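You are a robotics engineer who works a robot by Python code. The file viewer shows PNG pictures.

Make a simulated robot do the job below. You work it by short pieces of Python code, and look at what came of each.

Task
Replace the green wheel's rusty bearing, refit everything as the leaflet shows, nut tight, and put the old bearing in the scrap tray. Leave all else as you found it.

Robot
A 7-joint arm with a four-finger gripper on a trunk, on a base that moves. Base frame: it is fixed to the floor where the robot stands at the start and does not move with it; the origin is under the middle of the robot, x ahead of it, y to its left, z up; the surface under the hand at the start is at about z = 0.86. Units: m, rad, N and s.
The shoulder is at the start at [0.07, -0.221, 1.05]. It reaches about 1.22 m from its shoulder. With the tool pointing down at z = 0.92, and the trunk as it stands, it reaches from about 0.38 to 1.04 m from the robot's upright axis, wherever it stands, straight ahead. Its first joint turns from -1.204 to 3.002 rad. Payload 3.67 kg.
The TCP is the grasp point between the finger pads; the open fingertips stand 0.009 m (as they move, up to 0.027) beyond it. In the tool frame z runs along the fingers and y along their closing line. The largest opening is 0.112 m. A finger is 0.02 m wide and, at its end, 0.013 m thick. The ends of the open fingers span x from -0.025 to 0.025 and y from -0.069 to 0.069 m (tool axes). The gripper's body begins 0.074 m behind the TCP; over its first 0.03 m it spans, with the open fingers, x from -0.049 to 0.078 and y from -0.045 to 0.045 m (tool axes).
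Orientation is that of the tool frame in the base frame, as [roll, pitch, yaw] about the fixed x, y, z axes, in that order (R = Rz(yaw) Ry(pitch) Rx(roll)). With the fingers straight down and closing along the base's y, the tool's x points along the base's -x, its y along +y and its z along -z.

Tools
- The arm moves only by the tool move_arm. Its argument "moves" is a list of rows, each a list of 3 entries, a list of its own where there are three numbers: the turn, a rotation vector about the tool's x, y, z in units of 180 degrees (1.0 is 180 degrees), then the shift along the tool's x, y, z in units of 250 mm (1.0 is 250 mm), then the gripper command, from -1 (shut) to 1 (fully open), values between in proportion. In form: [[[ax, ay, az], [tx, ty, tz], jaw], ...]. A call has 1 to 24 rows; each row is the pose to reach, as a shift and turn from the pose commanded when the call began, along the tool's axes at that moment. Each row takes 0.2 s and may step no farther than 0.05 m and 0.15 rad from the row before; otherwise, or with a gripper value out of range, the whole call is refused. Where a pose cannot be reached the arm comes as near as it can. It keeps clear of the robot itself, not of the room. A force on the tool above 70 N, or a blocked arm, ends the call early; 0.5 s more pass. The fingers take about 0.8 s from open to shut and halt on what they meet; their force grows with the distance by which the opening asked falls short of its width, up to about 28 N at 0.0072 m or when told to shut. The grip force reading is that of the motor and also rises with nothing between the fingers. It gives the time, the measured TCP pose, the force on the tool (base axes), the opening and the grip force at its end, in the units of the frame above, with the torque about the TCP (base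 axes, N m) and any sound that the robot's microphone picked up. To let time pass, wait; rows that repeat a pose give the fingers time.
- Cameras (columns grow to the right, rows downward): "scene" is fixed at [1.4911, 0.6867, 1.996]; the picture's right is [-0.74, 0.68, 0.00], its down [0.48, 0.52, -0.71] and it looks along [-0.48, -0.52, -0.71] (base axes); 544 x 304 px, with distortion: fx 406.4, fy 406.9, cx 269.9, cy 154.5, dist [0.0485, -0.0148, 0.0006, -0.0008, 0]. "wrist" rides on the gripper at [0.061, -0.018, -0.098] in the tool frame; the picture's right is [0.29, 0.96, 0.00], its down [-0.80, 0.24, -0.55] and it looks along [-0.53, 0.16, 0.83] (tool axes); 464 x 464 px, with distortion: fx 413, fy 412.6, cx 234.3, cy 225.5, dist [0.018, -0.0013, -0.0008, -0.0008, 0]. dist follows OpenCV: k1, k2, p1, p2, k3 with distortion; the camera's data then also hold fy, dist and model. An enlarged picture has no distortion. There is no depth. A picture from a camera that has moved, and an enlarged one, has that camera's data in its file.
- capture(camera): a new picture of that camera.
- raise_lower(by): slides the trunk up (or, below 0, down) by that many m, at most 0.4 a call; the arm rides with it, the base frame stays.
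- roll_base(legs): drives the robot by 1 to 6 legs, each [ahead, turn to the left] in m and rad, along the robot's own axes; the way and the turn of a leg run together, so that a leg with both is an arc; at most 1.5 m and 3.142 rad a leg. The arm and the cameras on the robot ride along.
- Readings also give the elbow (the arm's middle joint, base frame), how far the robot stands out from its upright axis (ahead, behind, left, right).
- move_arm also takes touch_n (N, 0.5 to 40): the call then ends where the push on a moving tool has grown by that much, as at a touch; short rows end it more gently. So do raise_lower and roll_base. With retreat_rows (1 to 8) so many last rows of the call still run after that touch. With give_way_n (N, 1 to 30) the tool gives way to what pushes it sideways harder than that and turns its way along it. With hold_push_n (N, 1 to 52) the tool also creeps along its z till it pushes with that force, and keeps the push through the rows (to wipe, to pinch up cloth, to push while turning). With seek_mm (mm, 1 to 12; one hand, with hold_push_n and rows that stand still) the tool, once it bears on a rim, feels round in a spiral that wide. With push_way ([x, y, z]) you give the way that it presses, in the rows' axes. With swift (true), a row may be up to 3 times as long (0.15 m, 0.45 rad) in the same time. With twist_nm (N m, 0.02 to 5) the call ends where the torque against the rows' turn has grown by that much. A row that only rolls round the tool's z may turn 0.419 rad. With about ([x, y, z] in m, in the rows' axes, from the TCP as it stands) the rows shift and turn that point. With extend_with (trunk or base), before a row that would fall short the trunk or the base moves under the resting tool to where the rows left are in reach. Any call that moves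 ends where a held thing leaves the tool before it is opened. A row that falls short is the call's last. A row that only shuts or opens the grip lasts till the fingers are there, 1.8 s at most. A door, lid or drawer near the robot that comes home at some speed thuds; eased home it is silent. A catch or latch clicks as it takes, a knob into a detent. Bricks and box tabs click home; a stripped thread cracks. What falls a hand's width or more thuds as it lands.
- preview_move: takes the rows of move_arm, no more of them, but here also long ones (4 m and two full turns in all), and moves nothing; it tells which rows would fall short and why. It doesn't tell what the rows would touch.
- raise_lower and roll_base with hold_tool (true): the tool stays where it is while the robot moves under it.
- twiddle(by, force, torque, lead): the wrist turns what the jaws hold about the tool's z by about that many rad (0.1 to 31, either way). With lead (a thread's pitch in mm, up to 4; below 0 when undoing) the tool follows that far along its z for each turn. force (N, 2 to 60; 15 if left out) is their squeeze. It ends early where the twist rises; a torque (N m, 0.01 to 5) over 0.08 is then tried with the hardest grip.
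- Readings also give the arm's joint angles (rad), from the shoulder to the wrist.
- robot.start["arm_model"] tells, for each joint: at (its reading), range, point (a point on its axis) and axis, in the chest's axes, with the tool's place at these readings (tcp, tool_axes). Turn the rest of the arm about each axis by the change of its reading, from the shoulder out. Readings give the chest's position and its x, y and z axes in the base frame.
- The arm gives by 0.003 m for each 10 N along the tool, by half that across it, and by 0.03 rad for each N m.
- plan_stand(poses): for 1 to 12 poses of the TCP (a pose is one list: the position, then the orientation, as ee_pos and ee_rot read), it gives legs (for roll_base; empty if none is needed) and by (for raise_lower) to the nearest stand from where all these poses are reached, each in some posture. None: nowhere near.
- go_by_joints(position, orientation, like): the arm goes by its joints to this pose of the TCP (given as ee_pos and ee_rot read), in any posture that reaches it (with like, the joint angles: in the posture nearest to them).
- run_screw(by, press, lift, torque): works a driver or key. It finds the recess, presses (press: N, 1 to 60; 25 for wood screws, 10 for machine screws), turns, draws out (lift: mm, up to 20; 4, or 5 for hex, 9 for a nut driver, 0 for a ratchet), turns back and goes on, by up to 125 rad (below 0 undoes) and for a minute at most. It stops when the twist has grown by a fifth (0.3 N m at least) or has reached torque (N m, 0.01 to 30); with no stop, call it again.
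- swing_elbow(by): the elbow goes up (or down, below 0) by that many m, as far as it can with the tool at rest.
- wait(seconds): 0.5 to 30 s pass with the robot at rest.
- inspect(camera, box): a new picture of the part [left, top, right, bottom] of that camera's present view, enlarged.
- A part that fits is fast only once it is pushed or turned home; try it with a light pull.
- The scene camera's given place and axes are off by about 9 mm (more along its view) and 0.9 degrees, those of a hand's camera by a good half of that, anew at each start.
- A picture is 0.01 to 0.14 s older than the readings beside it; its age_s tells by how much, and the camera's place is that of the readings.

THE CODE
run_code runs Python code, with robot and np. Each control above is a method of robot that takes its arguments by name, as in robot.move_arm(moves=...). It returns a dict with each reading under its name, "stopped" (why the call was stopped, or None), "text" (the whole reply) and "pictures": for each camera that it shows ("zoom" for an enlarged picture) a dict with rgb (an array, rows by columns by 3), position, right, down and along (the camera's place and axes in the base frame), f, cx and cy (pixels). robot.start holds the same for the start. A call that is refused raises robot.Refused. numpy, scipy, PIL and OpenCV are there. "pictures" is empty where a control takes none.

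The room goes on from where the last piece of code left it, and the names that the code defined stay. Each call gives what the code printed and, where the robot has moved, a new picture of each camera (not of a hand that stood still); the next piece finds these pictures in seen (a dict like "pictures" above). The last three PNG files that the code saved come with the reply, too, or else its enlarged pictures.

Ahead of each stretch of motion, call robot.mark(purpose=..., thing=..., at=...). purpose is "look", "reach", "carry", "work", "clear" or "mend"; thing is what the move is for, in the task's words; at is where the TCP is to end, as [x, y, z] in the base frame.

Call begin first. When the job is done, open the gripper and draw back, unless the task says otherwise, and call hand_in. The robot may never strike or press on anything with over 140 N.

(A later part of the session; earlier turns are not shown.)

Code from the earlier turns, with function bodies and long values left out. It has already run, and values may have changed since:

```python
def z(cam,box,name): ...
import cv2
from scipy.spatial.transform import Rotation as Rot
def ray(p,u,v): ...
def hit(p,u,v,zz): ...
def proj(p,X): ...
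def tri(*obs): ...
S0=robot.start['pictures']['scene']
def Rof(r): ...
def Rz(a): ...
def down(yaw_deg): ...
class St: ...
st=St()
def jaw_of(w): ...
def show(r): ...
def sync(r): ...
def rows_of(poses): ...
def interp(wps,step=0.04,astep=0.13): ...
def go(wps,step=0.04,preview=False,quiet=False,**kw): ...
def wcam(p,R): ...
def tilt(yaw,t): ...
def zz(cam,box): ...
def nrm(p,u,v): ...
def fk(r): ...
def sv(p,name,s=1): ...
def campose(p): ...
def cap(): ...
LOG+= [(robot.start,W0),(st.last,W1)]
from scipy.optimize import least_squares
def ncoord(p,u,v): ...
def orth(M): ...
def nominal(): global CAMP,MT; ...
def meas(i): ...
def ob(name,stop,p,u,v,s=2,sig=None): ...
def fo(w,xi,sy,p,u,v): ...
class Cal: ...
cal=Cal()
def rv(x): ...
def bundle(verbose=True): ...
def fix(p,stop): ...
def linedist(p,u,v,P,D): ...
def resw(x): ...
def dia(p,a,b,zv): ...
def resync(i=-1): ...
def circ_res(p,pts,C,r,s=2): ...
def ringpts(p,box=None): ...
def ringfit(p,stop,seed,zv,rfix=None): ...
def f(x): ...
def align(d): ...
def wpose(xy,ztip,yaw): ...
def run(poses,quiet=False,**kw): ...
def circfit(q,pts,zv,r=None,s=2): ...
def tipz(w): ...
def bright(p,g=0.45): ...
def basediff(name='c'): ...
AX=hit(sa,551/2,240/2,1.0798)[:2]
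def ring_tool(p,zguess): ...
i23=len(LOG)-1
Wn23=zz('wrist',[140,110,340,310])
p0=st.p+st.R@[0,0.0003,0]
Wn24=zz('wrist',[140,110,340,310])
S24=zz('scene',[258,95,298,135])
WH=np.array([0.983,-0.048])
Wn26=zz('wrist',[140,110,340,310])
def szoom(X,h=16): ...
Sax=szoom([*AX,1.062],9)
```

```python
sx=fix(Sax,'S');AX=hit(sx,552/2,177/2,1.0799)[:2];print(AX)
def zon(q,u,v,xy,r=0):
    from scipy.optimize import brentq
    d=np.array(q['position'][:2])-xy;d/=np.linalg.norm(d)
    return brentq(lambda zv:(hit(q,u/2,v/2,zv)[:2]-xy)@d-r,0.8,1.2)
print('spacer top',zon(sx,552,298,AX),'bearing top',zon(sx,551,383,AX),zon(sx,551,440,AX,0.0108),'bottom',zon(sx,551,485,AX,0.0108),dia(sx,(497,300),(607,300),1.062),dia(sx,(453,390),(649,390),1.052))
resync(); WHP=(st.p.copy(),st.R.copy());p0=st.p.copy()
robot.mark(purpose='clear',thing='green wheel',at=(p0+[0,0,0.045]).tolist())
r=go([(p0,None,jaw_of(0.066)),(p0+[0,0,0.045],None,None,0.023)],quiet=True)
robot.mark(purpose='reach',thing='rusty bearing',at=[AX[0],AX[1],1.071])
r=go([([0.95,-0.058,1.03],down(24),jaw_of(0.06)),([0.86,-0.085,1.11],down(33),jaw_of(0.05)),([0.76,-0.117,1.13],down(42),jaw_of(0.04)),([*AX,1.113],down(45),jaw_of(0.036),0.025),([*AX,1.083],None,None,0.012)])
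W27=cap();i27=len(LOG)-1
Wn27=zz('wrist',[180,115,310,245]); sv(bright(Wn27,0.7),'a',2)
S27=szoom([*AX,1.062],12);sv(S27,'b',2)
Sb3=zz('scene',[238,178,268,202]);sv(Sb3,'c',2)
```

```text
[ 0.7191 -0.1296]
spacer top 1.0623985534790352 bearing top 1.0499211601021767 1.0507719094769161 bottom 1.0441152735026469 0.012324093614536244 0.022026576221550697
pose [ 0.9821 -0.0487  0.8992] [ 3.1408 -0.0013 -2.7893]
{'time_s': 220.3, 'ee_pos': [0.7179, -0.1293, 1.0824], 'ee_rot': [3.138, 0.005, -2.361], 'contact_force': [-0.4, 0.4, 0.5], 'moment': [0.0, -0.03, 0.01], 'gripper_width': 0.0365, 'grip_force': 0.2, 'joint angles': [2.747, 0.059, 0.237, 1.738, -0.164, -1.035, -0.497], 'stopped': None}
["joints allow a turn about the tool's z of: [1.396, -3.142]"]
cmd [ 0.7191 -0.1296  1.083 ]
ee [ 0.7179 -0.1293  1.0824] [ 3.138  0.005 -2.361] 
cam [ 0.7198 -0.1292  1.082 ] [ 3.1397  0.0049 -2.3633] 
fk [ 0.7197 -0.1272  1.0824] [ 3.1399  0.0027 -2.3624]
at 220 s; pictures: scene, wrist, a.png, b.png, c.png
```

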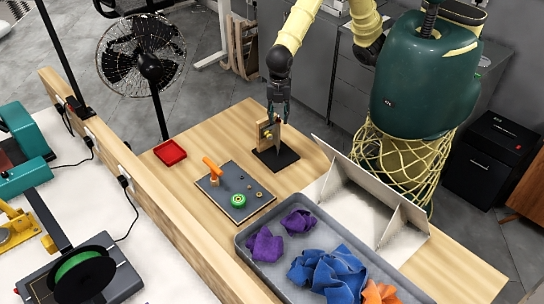

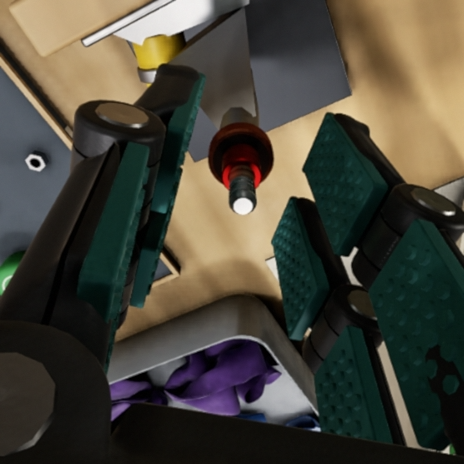

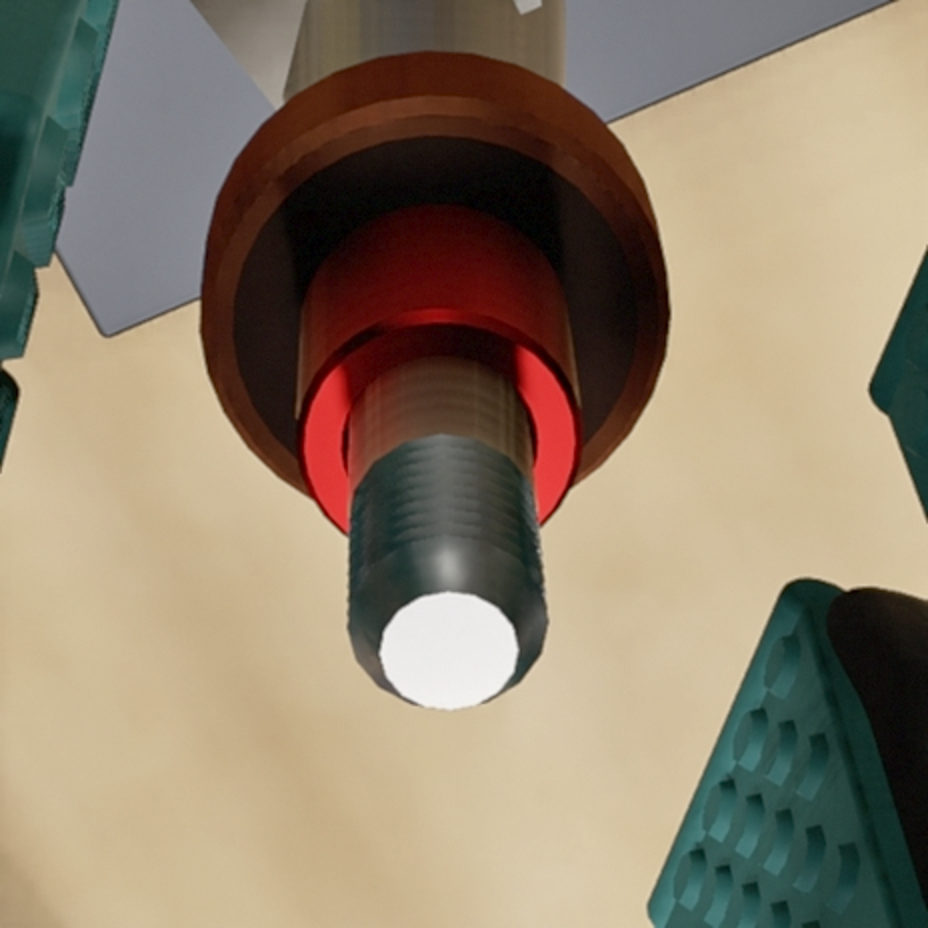

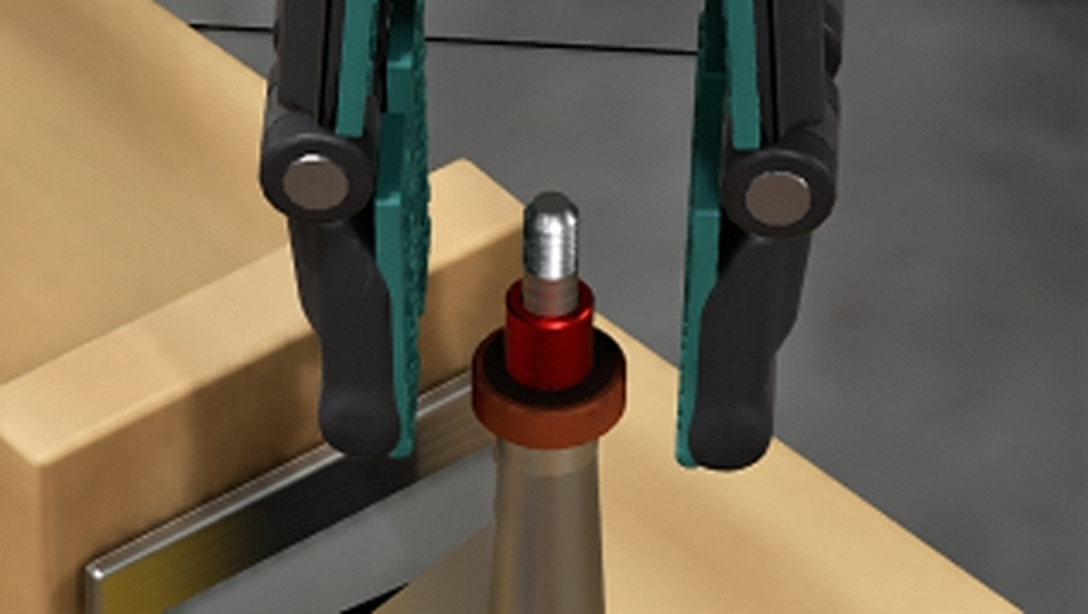

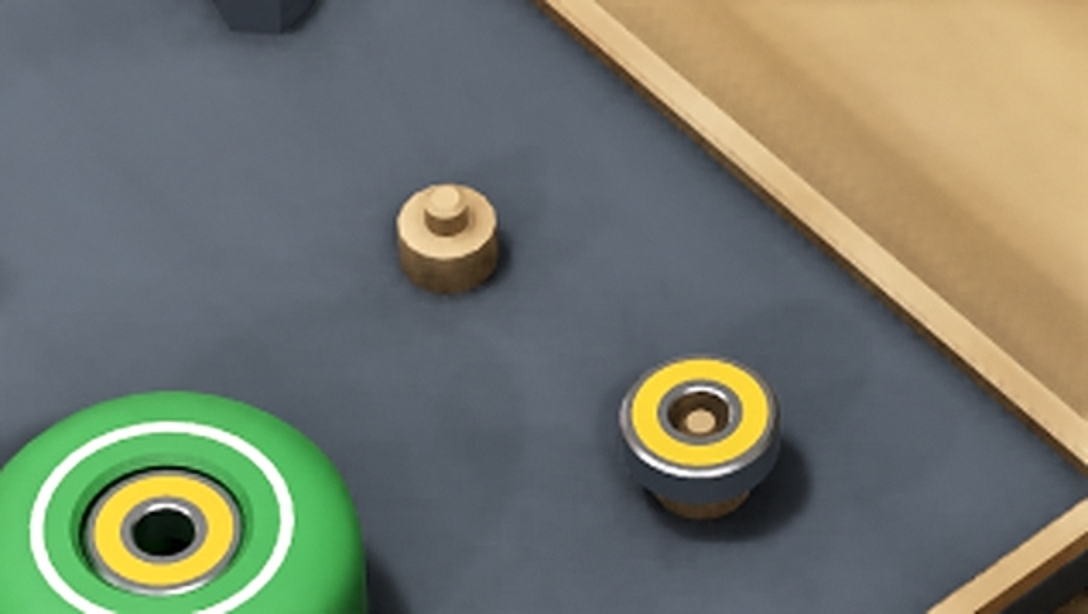

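```python
Wnut=zz('wrist',[5,132,65,192]); sv(Wnut,'c',2)
ob('axle2',i27,Wn27,449,650.5);bundle(False);resync()
w=fix(Wn27,i27);a=hit(w,449/2,650.5/2,cal.X['axle2'][2]);print(a,cal.X['axle2'])
print(circfit(w,[(200,320),(300,130),(435,95),(570,135),(669,320),(600,465),(270,470)],1.0503),circfit(w,[(296,430),(440,310),(583,430),(545,522),(340,528)],1.062))
r=go([([a[0],a[1],1.0698],down(45),jaw_of(0.027),0.004)],quiet=True)
W28=cap();i28=len(LOG)-1
Wn28=zz('wrist',[180,125,310,255]); sv(bright(Wn28,0.7),'a',2)
S28=szoom([*AX,1.062],12);sv(S28,'b',2)
def tipblob(p,guess):
    im=p['rgb'].astype(float);g=im.min(2);u0,v0=[int(t) for t in guess]
    win=g[max(0,v0-25):v0+25,max(0,u0-25):u0+25];m=(g>0.75*np.percentile(win,90)).astype(np.uint8)
    m=cv2.morphologyEx(m,cv2.MORPH_OPEN,np.ones((7,7),np.uint8))
    n,lab,stt,cen=cv2.connectedComponentsWithStats(m);k=1+np.argmin(np.linalg.norm(cen[1:]-guess,axis=1))
    return cen[k]+0.5,stt[k]
w=fix(Wn28,i28);c,s_=tipblob(Wn28,proj(w,a)[0]);P,R=meas(i28);print(c*2,s_,R.T@(hit(w,*c,a[2])-P))
```

```text
pose [ 0.7193 -0.1285  1.0824] [ 3.1393  0.0042 -2.3623]
[ 0.7192 -0.1294  1.0802] [ 0.7192 -0.1294  1.0802]
[ 0.7194 -0.1292  0.011 ] [ 0.7194 -0.129   0.0062]
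ee [ 0.7177 -0.13    1.0694] [-3.141 -0.002 -2.355] 
cam [ 0.719  -0.1302  1.0696] [-3.1396 -0.0027 -2.3538] 
fk [ 0.7187 -0.1276  1.0701] [-3.1401 -0.0018 -2.3545]
[439.1087 792.1932] [ 183  366   73   61 3550] [-0.0004 -0.0009 -0.0104]
at 222 s; pictures: scene, wrist, c.png, a.png, b.png
```

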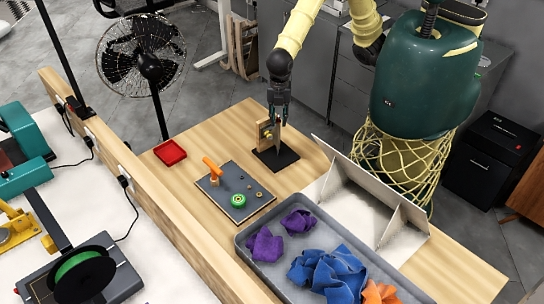

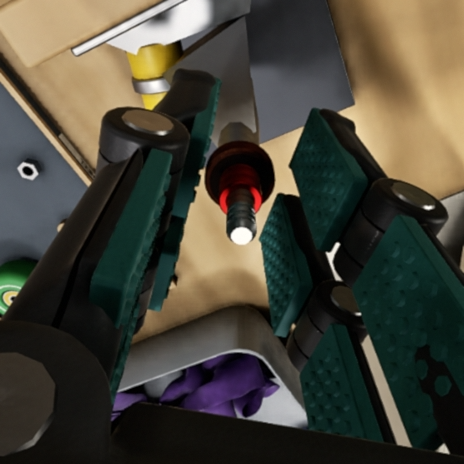

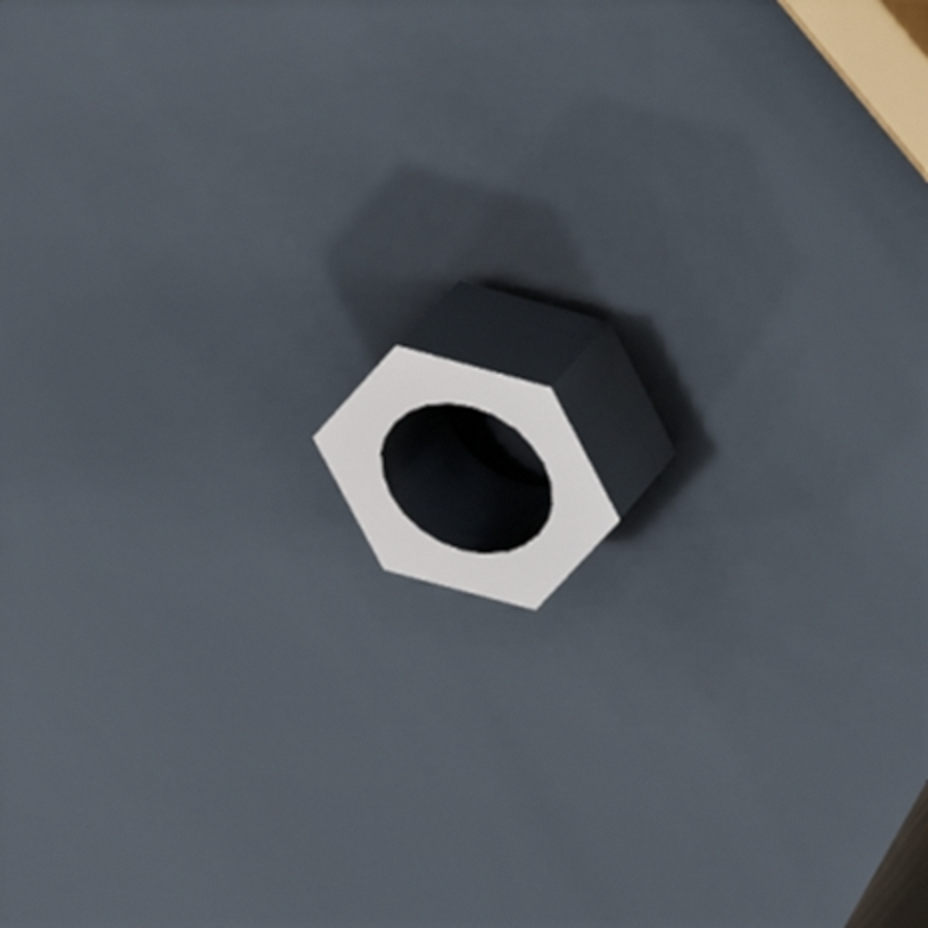

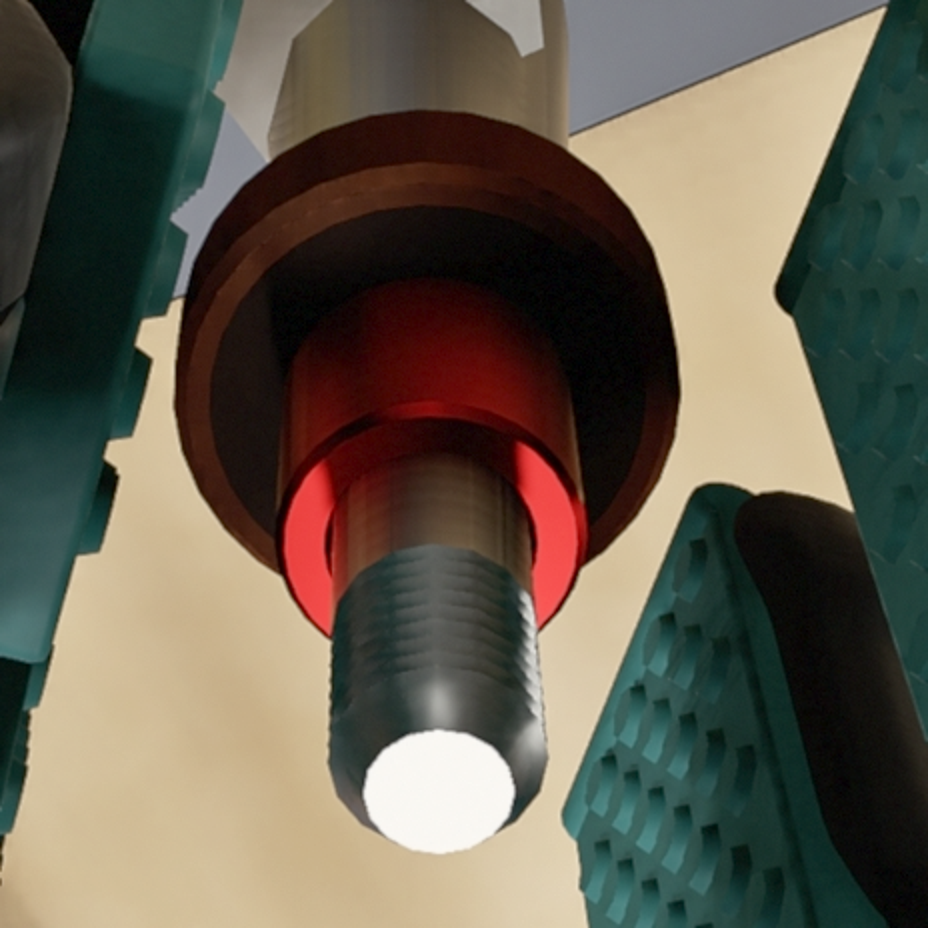

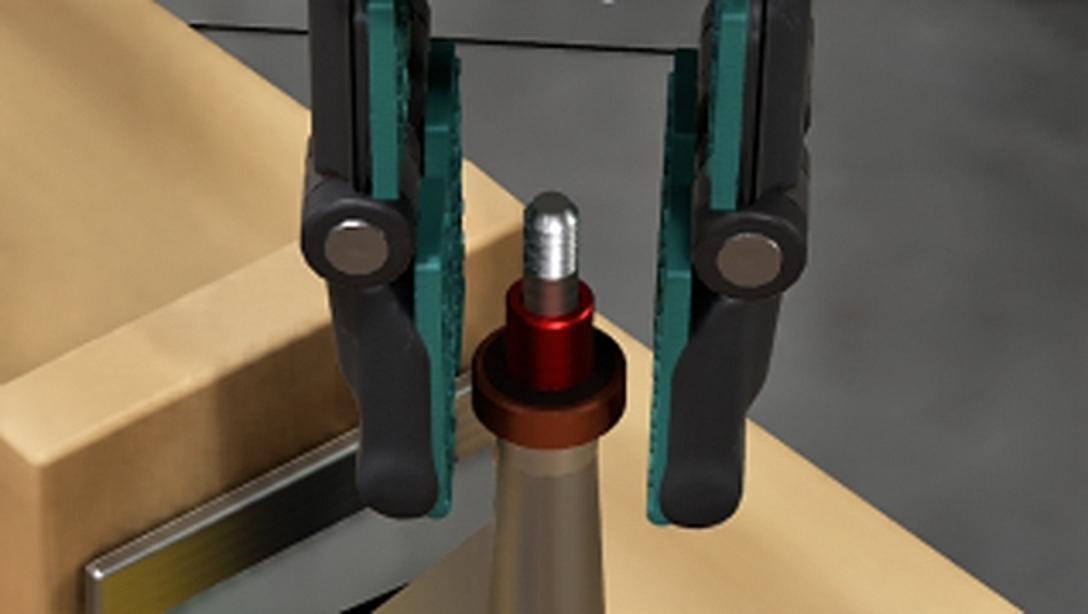

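```python
p1=st.p+st.R@[-0.0004,-0.0008,0]
r=go([(p1,None,jaw_of(0.023)),(p1,None,jaw_of(0.019)),(p1,None,jaw_of(0.015)),(p1,None,None)])
W29=cap();i29=len(LOG)-1
Wn29=zz('wrist',[180,125,310,255]); sv(bright(Wn29,0.7),'a',2)
w=fix(Wn29,i29);c,s_=tipblob(Wn29,proj(w,a)[0]);P,R=meas(i29);ot=R.T@(hit(w,*c,a[2])-P);print(c*2,s_,ot)
BGRIP=(P,R)
PEG=hit(fix(Sb3,'S'),446/2,198/2,cal.X['peg'][2]);NB=hit(fix(Sb3,'S'),699.5/2,413/2,cal.X['nb'][2]);print(PEG,NB)
if np.linalg.norm(r['mean force'][:2])<3 and 0.017<r['gripper_width']<0.022:
    robot.mark(purpose='carry',thing='rusty bearing and spacer',at=[PEG[0],PEG[1],0.904])
    r=go([(p1+[0,0,0.01],None,None,0.003),(p1+[0,0,0.043],None,None,0.004)],touch_n=4)
    W30=cap();i30=len(LOG)-1
    Wn30=zz('wrist',[180,110,310,240]); sv(bright(Wn30,0.7),'b',2)
    S30=szoom([*AX,1.085],12);sv(S30,'c',2)
```

```text
{'time_s': 222.7, 'ee_pos': [0.7197, -0.129, 1.0705], 'ee_rot': [3.141, -0.002, -2.355], 'contact_force': [0.2, 1.2, 0.5], 'moment': [0.04, -0.01, -0.02], 'gripper_width': 0.0188, 'grip_force': 13.3, 'joint angles': [2.737, 0.059, 0.236, 1.747, -0.171, -1.016, -0.501], 'stopped': None}
['mean force: [-0.41, 0.55, 0.59]', "joints allow a turn about the tool's z of: [1.396, -3.142]"]
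cmd [ 0.7201 -0.1297  1.0698]
ee [ 0.7197 -0.129   1.0705] [ 3.141 -0.002 -2.355] 
cam [ 0.72   -0.1297  1.0707] [-3.1406 -0.001  -2.3549] 
fk [ 0.7205 -0.1279  1.0721] [-3.1405  0.0016 -2.3544]
[477.2559 766.6545] [ 202  353   73   61 3548] [ 0.0001  0.0004 -0.0091]
[ 0.9082 -0.0777  0.8831] [ 0.9084 -0.0229  0.8853]
{'time_s': 225.7, 'ee_pos': [0.7184, -0.1282, 1.1117], 'ee_rot': [-3.141, -0.002, -2.355], 'contact_force': [-0.6, -0.7, 0.6], 'moment': [0.01, 0.01, -0.02], 'gripper_width': 0.0188, 'grip_force': 12.7, 'joint angles': [2.772, 0.063, 0.243, 1.707, -0.164, -1.094, -0.506], 'stopped': None}
["joints allow a turn about the tool's z of: [1.396, -3.142]"]
cmd [ 0.7201 -0.1297  1.1128]
ee [ 0.7184 -0.1282  1.1117] [-3.141 -0.002 -2.355] 
cam [ 0.7196 -0.1288  1.1127] [-3.1399 -0.0007 -2.3549] 
fk [ 0.7187 -0.1276  1.1129] [-3.1408 -0.0013 -2.3537]
at 226 s; pictures: scene, wrist, a.png, b.png, c.png
```

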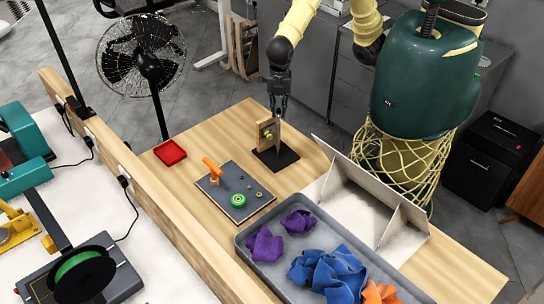

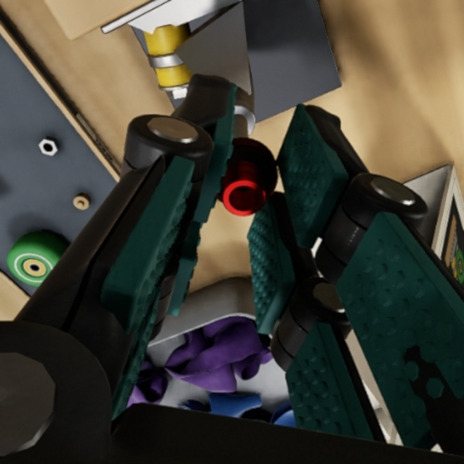

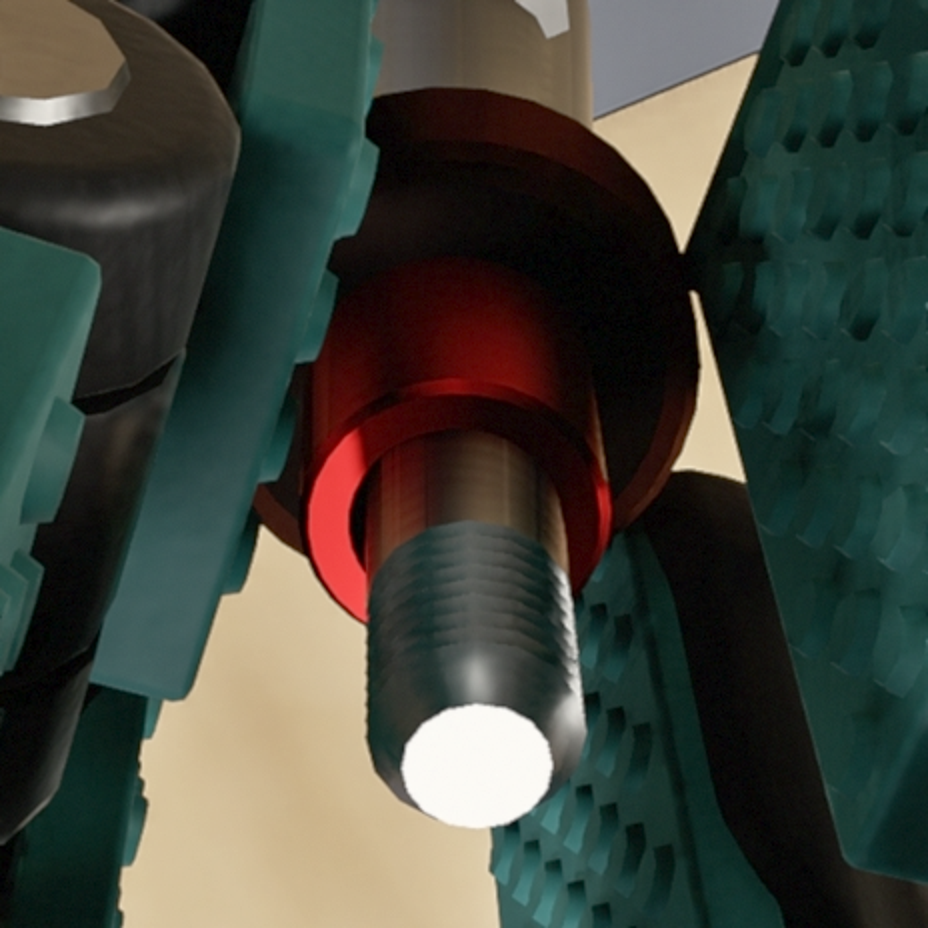

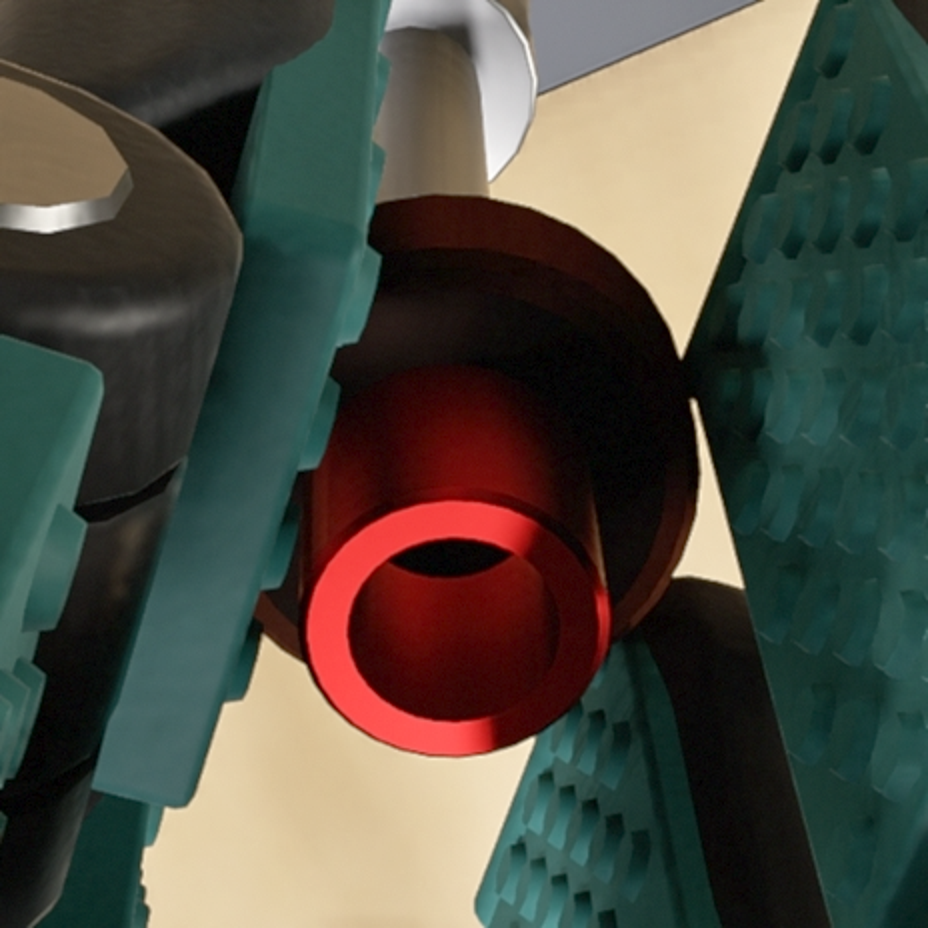

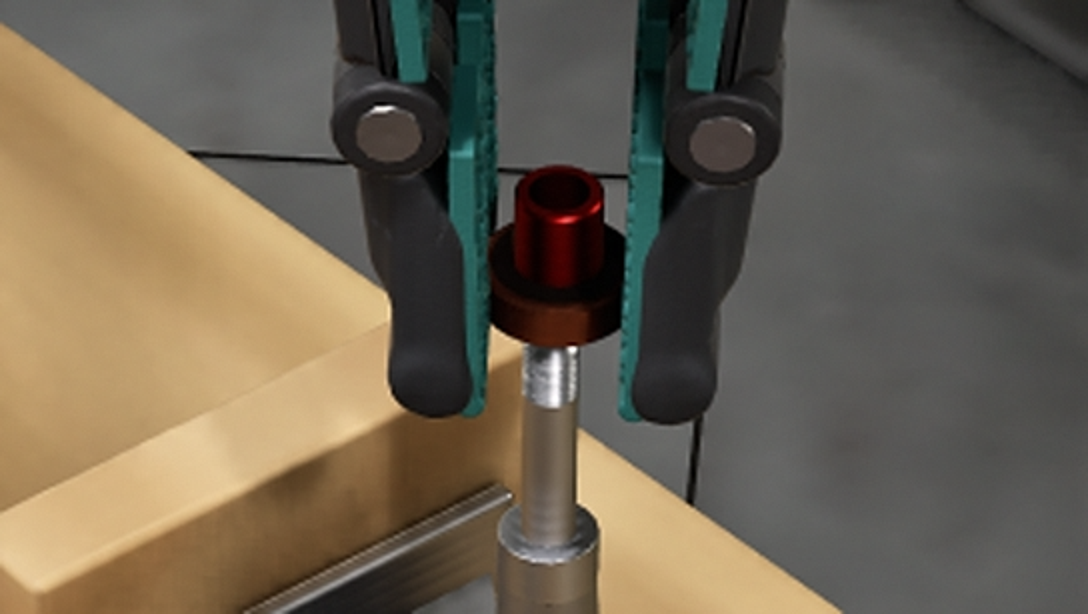

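```python
from scipy.interpolate import CubicSpline
def smooth(pts,R1=None,jaw=None,n=20):
    P=np.array([st.p]+[np.array(p,float) for p in pts]);s=np.r_[0,np.cumsum(np.linalg.norm(np.diff(P,axis=0),axis=1))];cs=CubicSpline(s/s[-1],P,bc_type='natural')
    R1=st.R if R1 is None else R1;jaw=st.jaw if jaw is None else jaw;w=Rot.from_matrix(st.R.T@R1).as_rotvec()
    t=np.arange(1,n+1)/n;f=t*t*(3-2*t)
    return [(cs(k),st.R@rv(w*k),st.jaw+(jaw-st.jaw)*k) for k in f]
Wp30=zz('wrist',[0,120,170,290])
resync()
ps=smooth([[0.77,-0.116,1.115],[0.86,-0.091,1.06],[0.902,-0.0795,0.98],[PEG[0],PEG[1],0.925]],down(45),n=22)
print(np.array([p[0] for p in ps])[:8])
r=run(ps)
W31=cap();i31=len(LOG)-1
Wn31=zz('wrist',[180,100,310,230]); sv(bright(Wn31,0.6),'a',2)
S31=szoom([PEG[0],PEG[1],0.89],12);sv(S31,'b',2)
Sax2=szoom([*AX,1.062],9);sv(Sax2,'c',2)
```

```text
pose [ 0.7189 -0.1282  1.1124] [-3.1406 -0.0014 -2.3545]
[[ 0.7207 -0.1278  1.1127]
 [ 0.726  -0.1265  1.1134]
 [ 0.7342 -0.1246  1.1144]
 [ 0.7452 -0.122   1.1154]
 [ 0.7584 -0.1189  1.1158]
 [ 0.7734 -0.1151  1.1145]
 [ 0.7896 -0.1109  1.1105]
 [ 0.8064 -0.1063  1.1035]]
{'time_s': 230.3, 'ee_pos': [0.9076, -0.08, 0.9245], 'ee_rot': [3.141, -0.002, -2.355], 'contact_force': [0.0, 0.2, -1.2], 'moment': [0.0, 0.02, 0.0], 'gripper_width': 0.0188, 'grip_force': 12.9, 'joint angles': [2.271, -0.045, 0.232, 1.244, -0.175, -1.044, -0.513], 'stopped': None}
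["joints allow a turn about the tool's z of: [1.92, -2.967]"]
cmd [ 0.9082 -0.0777  0.925 ]
ee [ 0.9076 -0.08    0.9245] [ 3.141 -0.002 -2.355] 
cam [ 0.9091 -0.0785  0.9251] [-3.1407 -0.0018 -2.353 ] 
fk [ 0.9093 -0.0795  0.9259] [-3.1403 -0.0032 -2.3549]
at 230 s; pictures: scene, wrist, a.png, b.png, c.png
```

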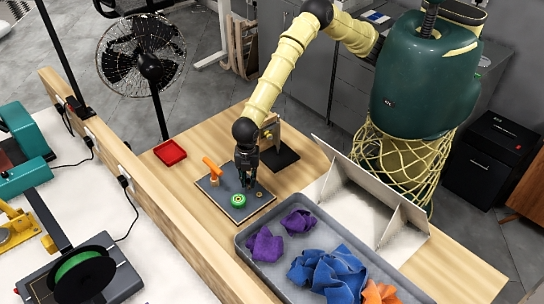

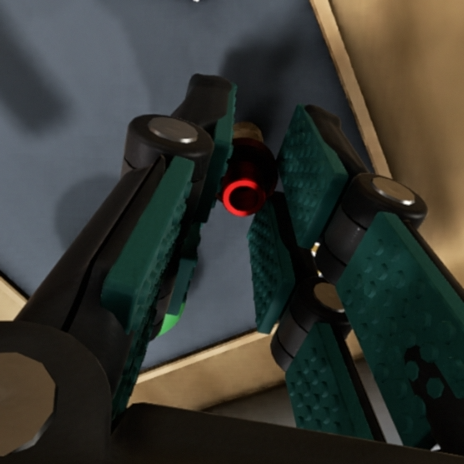

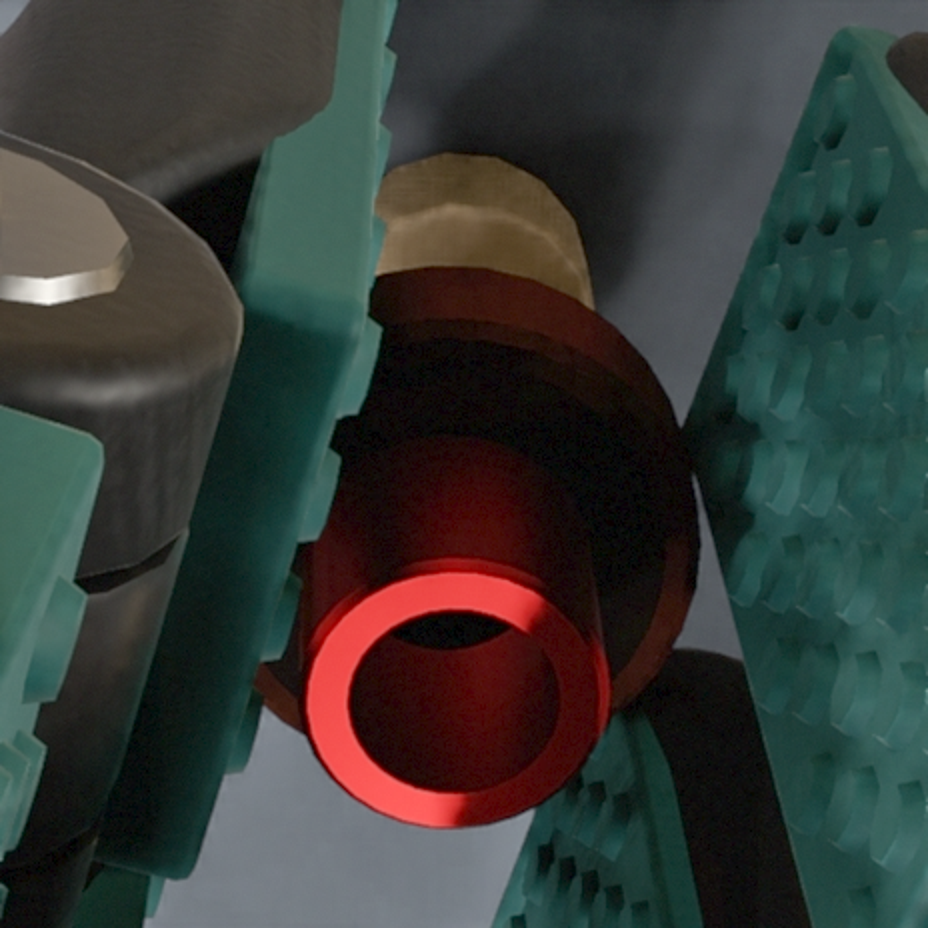

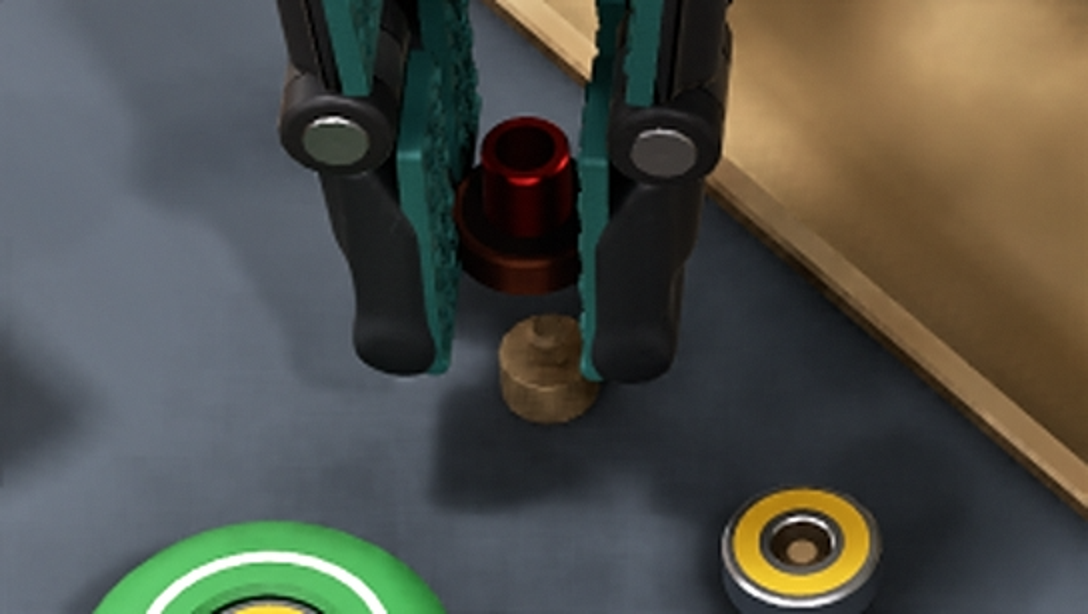

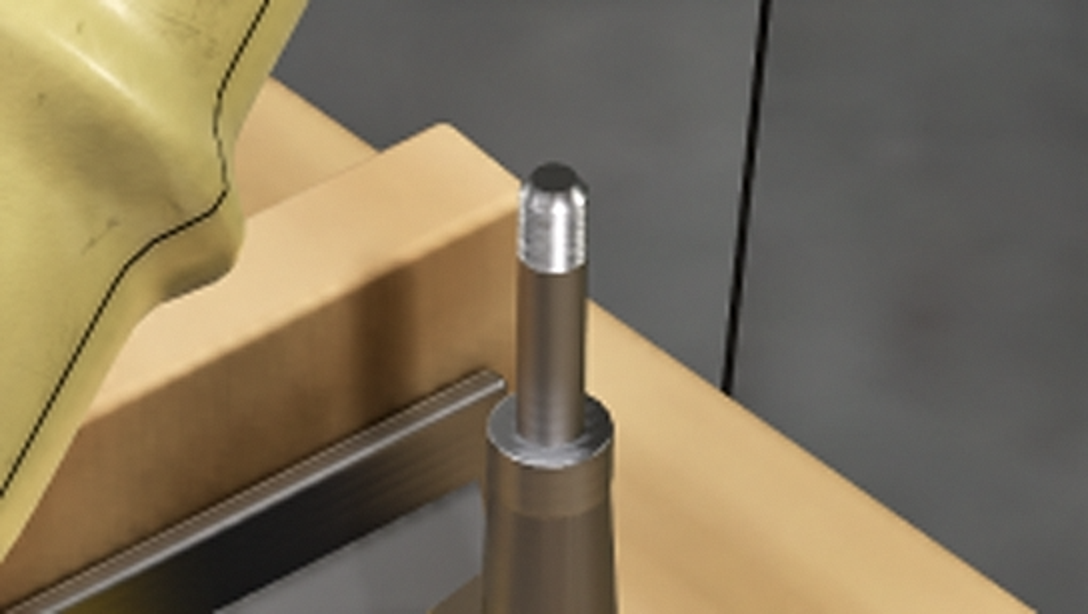

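```python
resync()
w=fix(Wn31,i31)
X=circfit(w,[(385,228),(410,212),(450,204),(495,208),(540,232),(572,265),(590,305)],0.878,1)
s=least_squares(lambda x:(np.linalg.norm(X-x,axis=1)-0.007)*1000,PEG[:2]);print(s.x,s.fun.round(2),PEG)
print('spacer',hit(w,454/2,701/2,st.p[2]-0.0088),hit(fix(S31,'S'),524.5/2,149/2,st.p[2]-0.0088))
T=(s.x+PEG[:2])/2
r=go([([*T,0.913],down(45),None,0.004),([*T,0.901],None,None,0.0012)],touch_n=3)
W32=cap();i32=len(LOG)-1
Wn32=zz('wrist',[180,100,310,230]); sv(bright(Wn32,0.6),'a',2)
S32=szoom([PEG[0],PEG[1],0.89],12);sv(S32,'b',2)
```

```text
pose [ 0.9087 -0.0793  0.9251] [-3.141  -0.0023 -2.3543]
[ 0.9082 -0.078 ] [-0.14  0.06  0.06  0.08 -0.06 -0.05  0.  ] [ 0.9082 -0.0777  0.8831]
spacer [ 0.9089 -0.0789  0.9163] [ 0.9069 -0.0821  0.9163]
{'time_s': 234.1, 'ee_pos': [0.9077, -0.0768, 0.903], 'ee_rot': [3.141, -0.002, -2.355], 'contact_force': [0.2, 1.1, 0.6], 'moment': [0.01, -0.01, 0.0], 'gripper_width': 0.0188, 'grip_force': 13.0, 'joint angles': [2.25, -0.051, 0.23, 1.253, -0.176, -1.012, -0.51], 'stopped': "stopped in row 15: the force on the tool changed by as much as was asked; the commanded pose now lies on the row's line, as far along as the tool got"}
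["joints allow a turn about the tool's z of: [1.92, -2.967]", "stopped in row 15: the force on the tool changed by as much as was asked; the commanded pose now lies on the row's line, as far along as the tool got"]
cmd [ 0.9077 -0.0768  0.903 ]
ee [ 0.9077 -0.0768  0.903 ] [ 3.141 -0.002 -2.355] 
cam [ 0.9081 -0.0765  0.9033] [ 3.1409 -0.0007 -2.3535] 
fk [ 0.9088 -0.0756  0.904 ] [-3.1397 -0.0015 -2.3527]
at 234 s; pictures: scene, wrist, a.png, b.png
```

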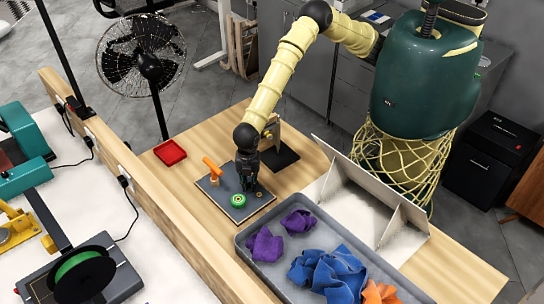

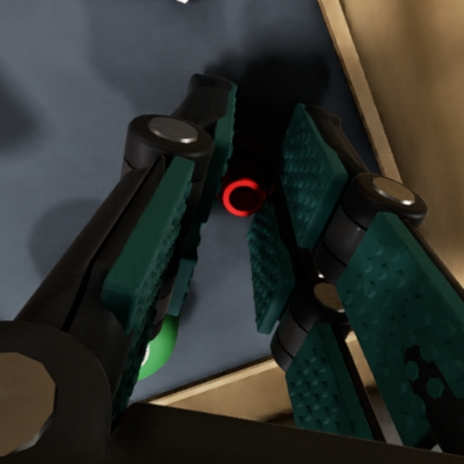

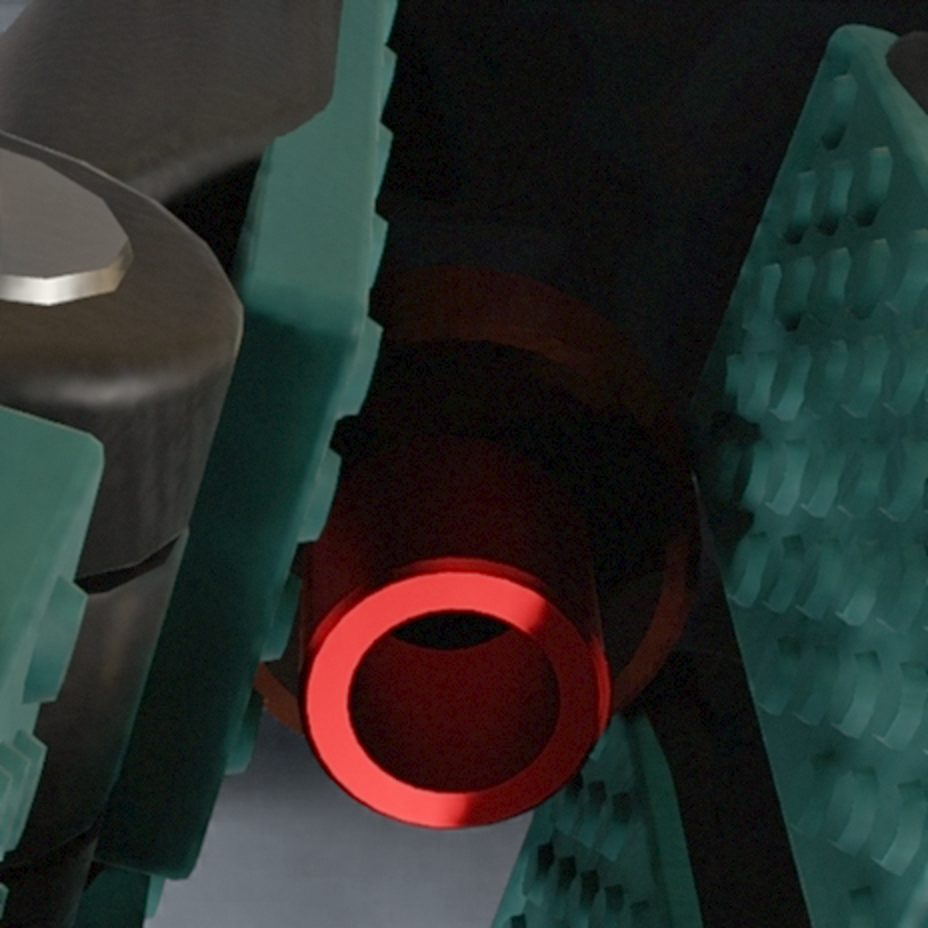

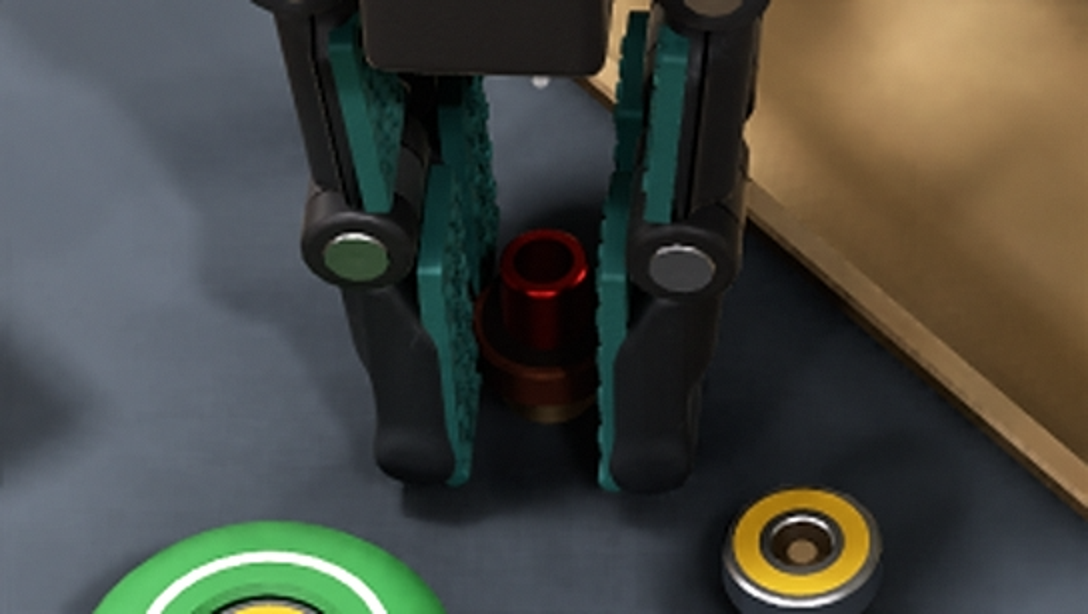

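```python
resync(); OLDP=(st.p.copy(),st.R.copy());p0=st.p.copy()
robot.mark(purpose='clear',thing='rusty bearing',at=(p0+[0,0,0.03]).tolist())
r=go([(p0,None,jaw_of(0.024)),(p0,None,jaw_of(0.032)),(p0+[0,0,0.028],None,None,0.014)],quiet=True)
robot.mark(purpose='reach',thing='new bearing',at=[NB[0],NB[1],0.904])
r=run(smooth([[0.9083,-0.052,0.937],[NB[0],NB[1]-0.003,0.929],[NB[0],NB[1],0.916]],down(45),n=7))
W33=cap();i33=len(LOG)-1
Wn33=zz('wrist',[180,90,310,220]); sv(bright(Wn33,0.7),'a',2)
S33=szoom([NB[0],NB[1]-0.025,0.89],16);sv(S33,'b',2)
```

```text
pose [ 0.9082 -0.0763  0.9034] [-3.1414 -0.0014 -2.3537]
{'time_s': 237.8, 'ee_pos': [0.9085, -0.0244, 0.914], 'ee_rot': [-3.141, -0.002, -2.354], 'contact_force': [-0.8, 0.3, 0.5], 'moment': [0.01, 0.0, 0.03], 'gripper_width': 0.0319, 'grip_force': 0.1, 'joint angles': [2.244, -0.11, 0.257, 1.204, -0.154, -1.049, -0.466], 'stopped': None}
["joints allow a turn about the tool's z of: [1.396, -2.967]"]
cmd [ 0.9084 -0.0229  0.916 ]
ee [ 0.9085 -0.0244  0.914 ] [-3.141 -0.002 -2.354] 
cam [ 0.9105 -0.0246  0.9141] [-3.1408 -0.0004 -2.3534] 
fk [ 0.9093 -0.0219  0.9151] [ 3.1412 -0.0017 -2.352 ]
at 238 s; pictures: scene, wrist, a.png, b.png
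```

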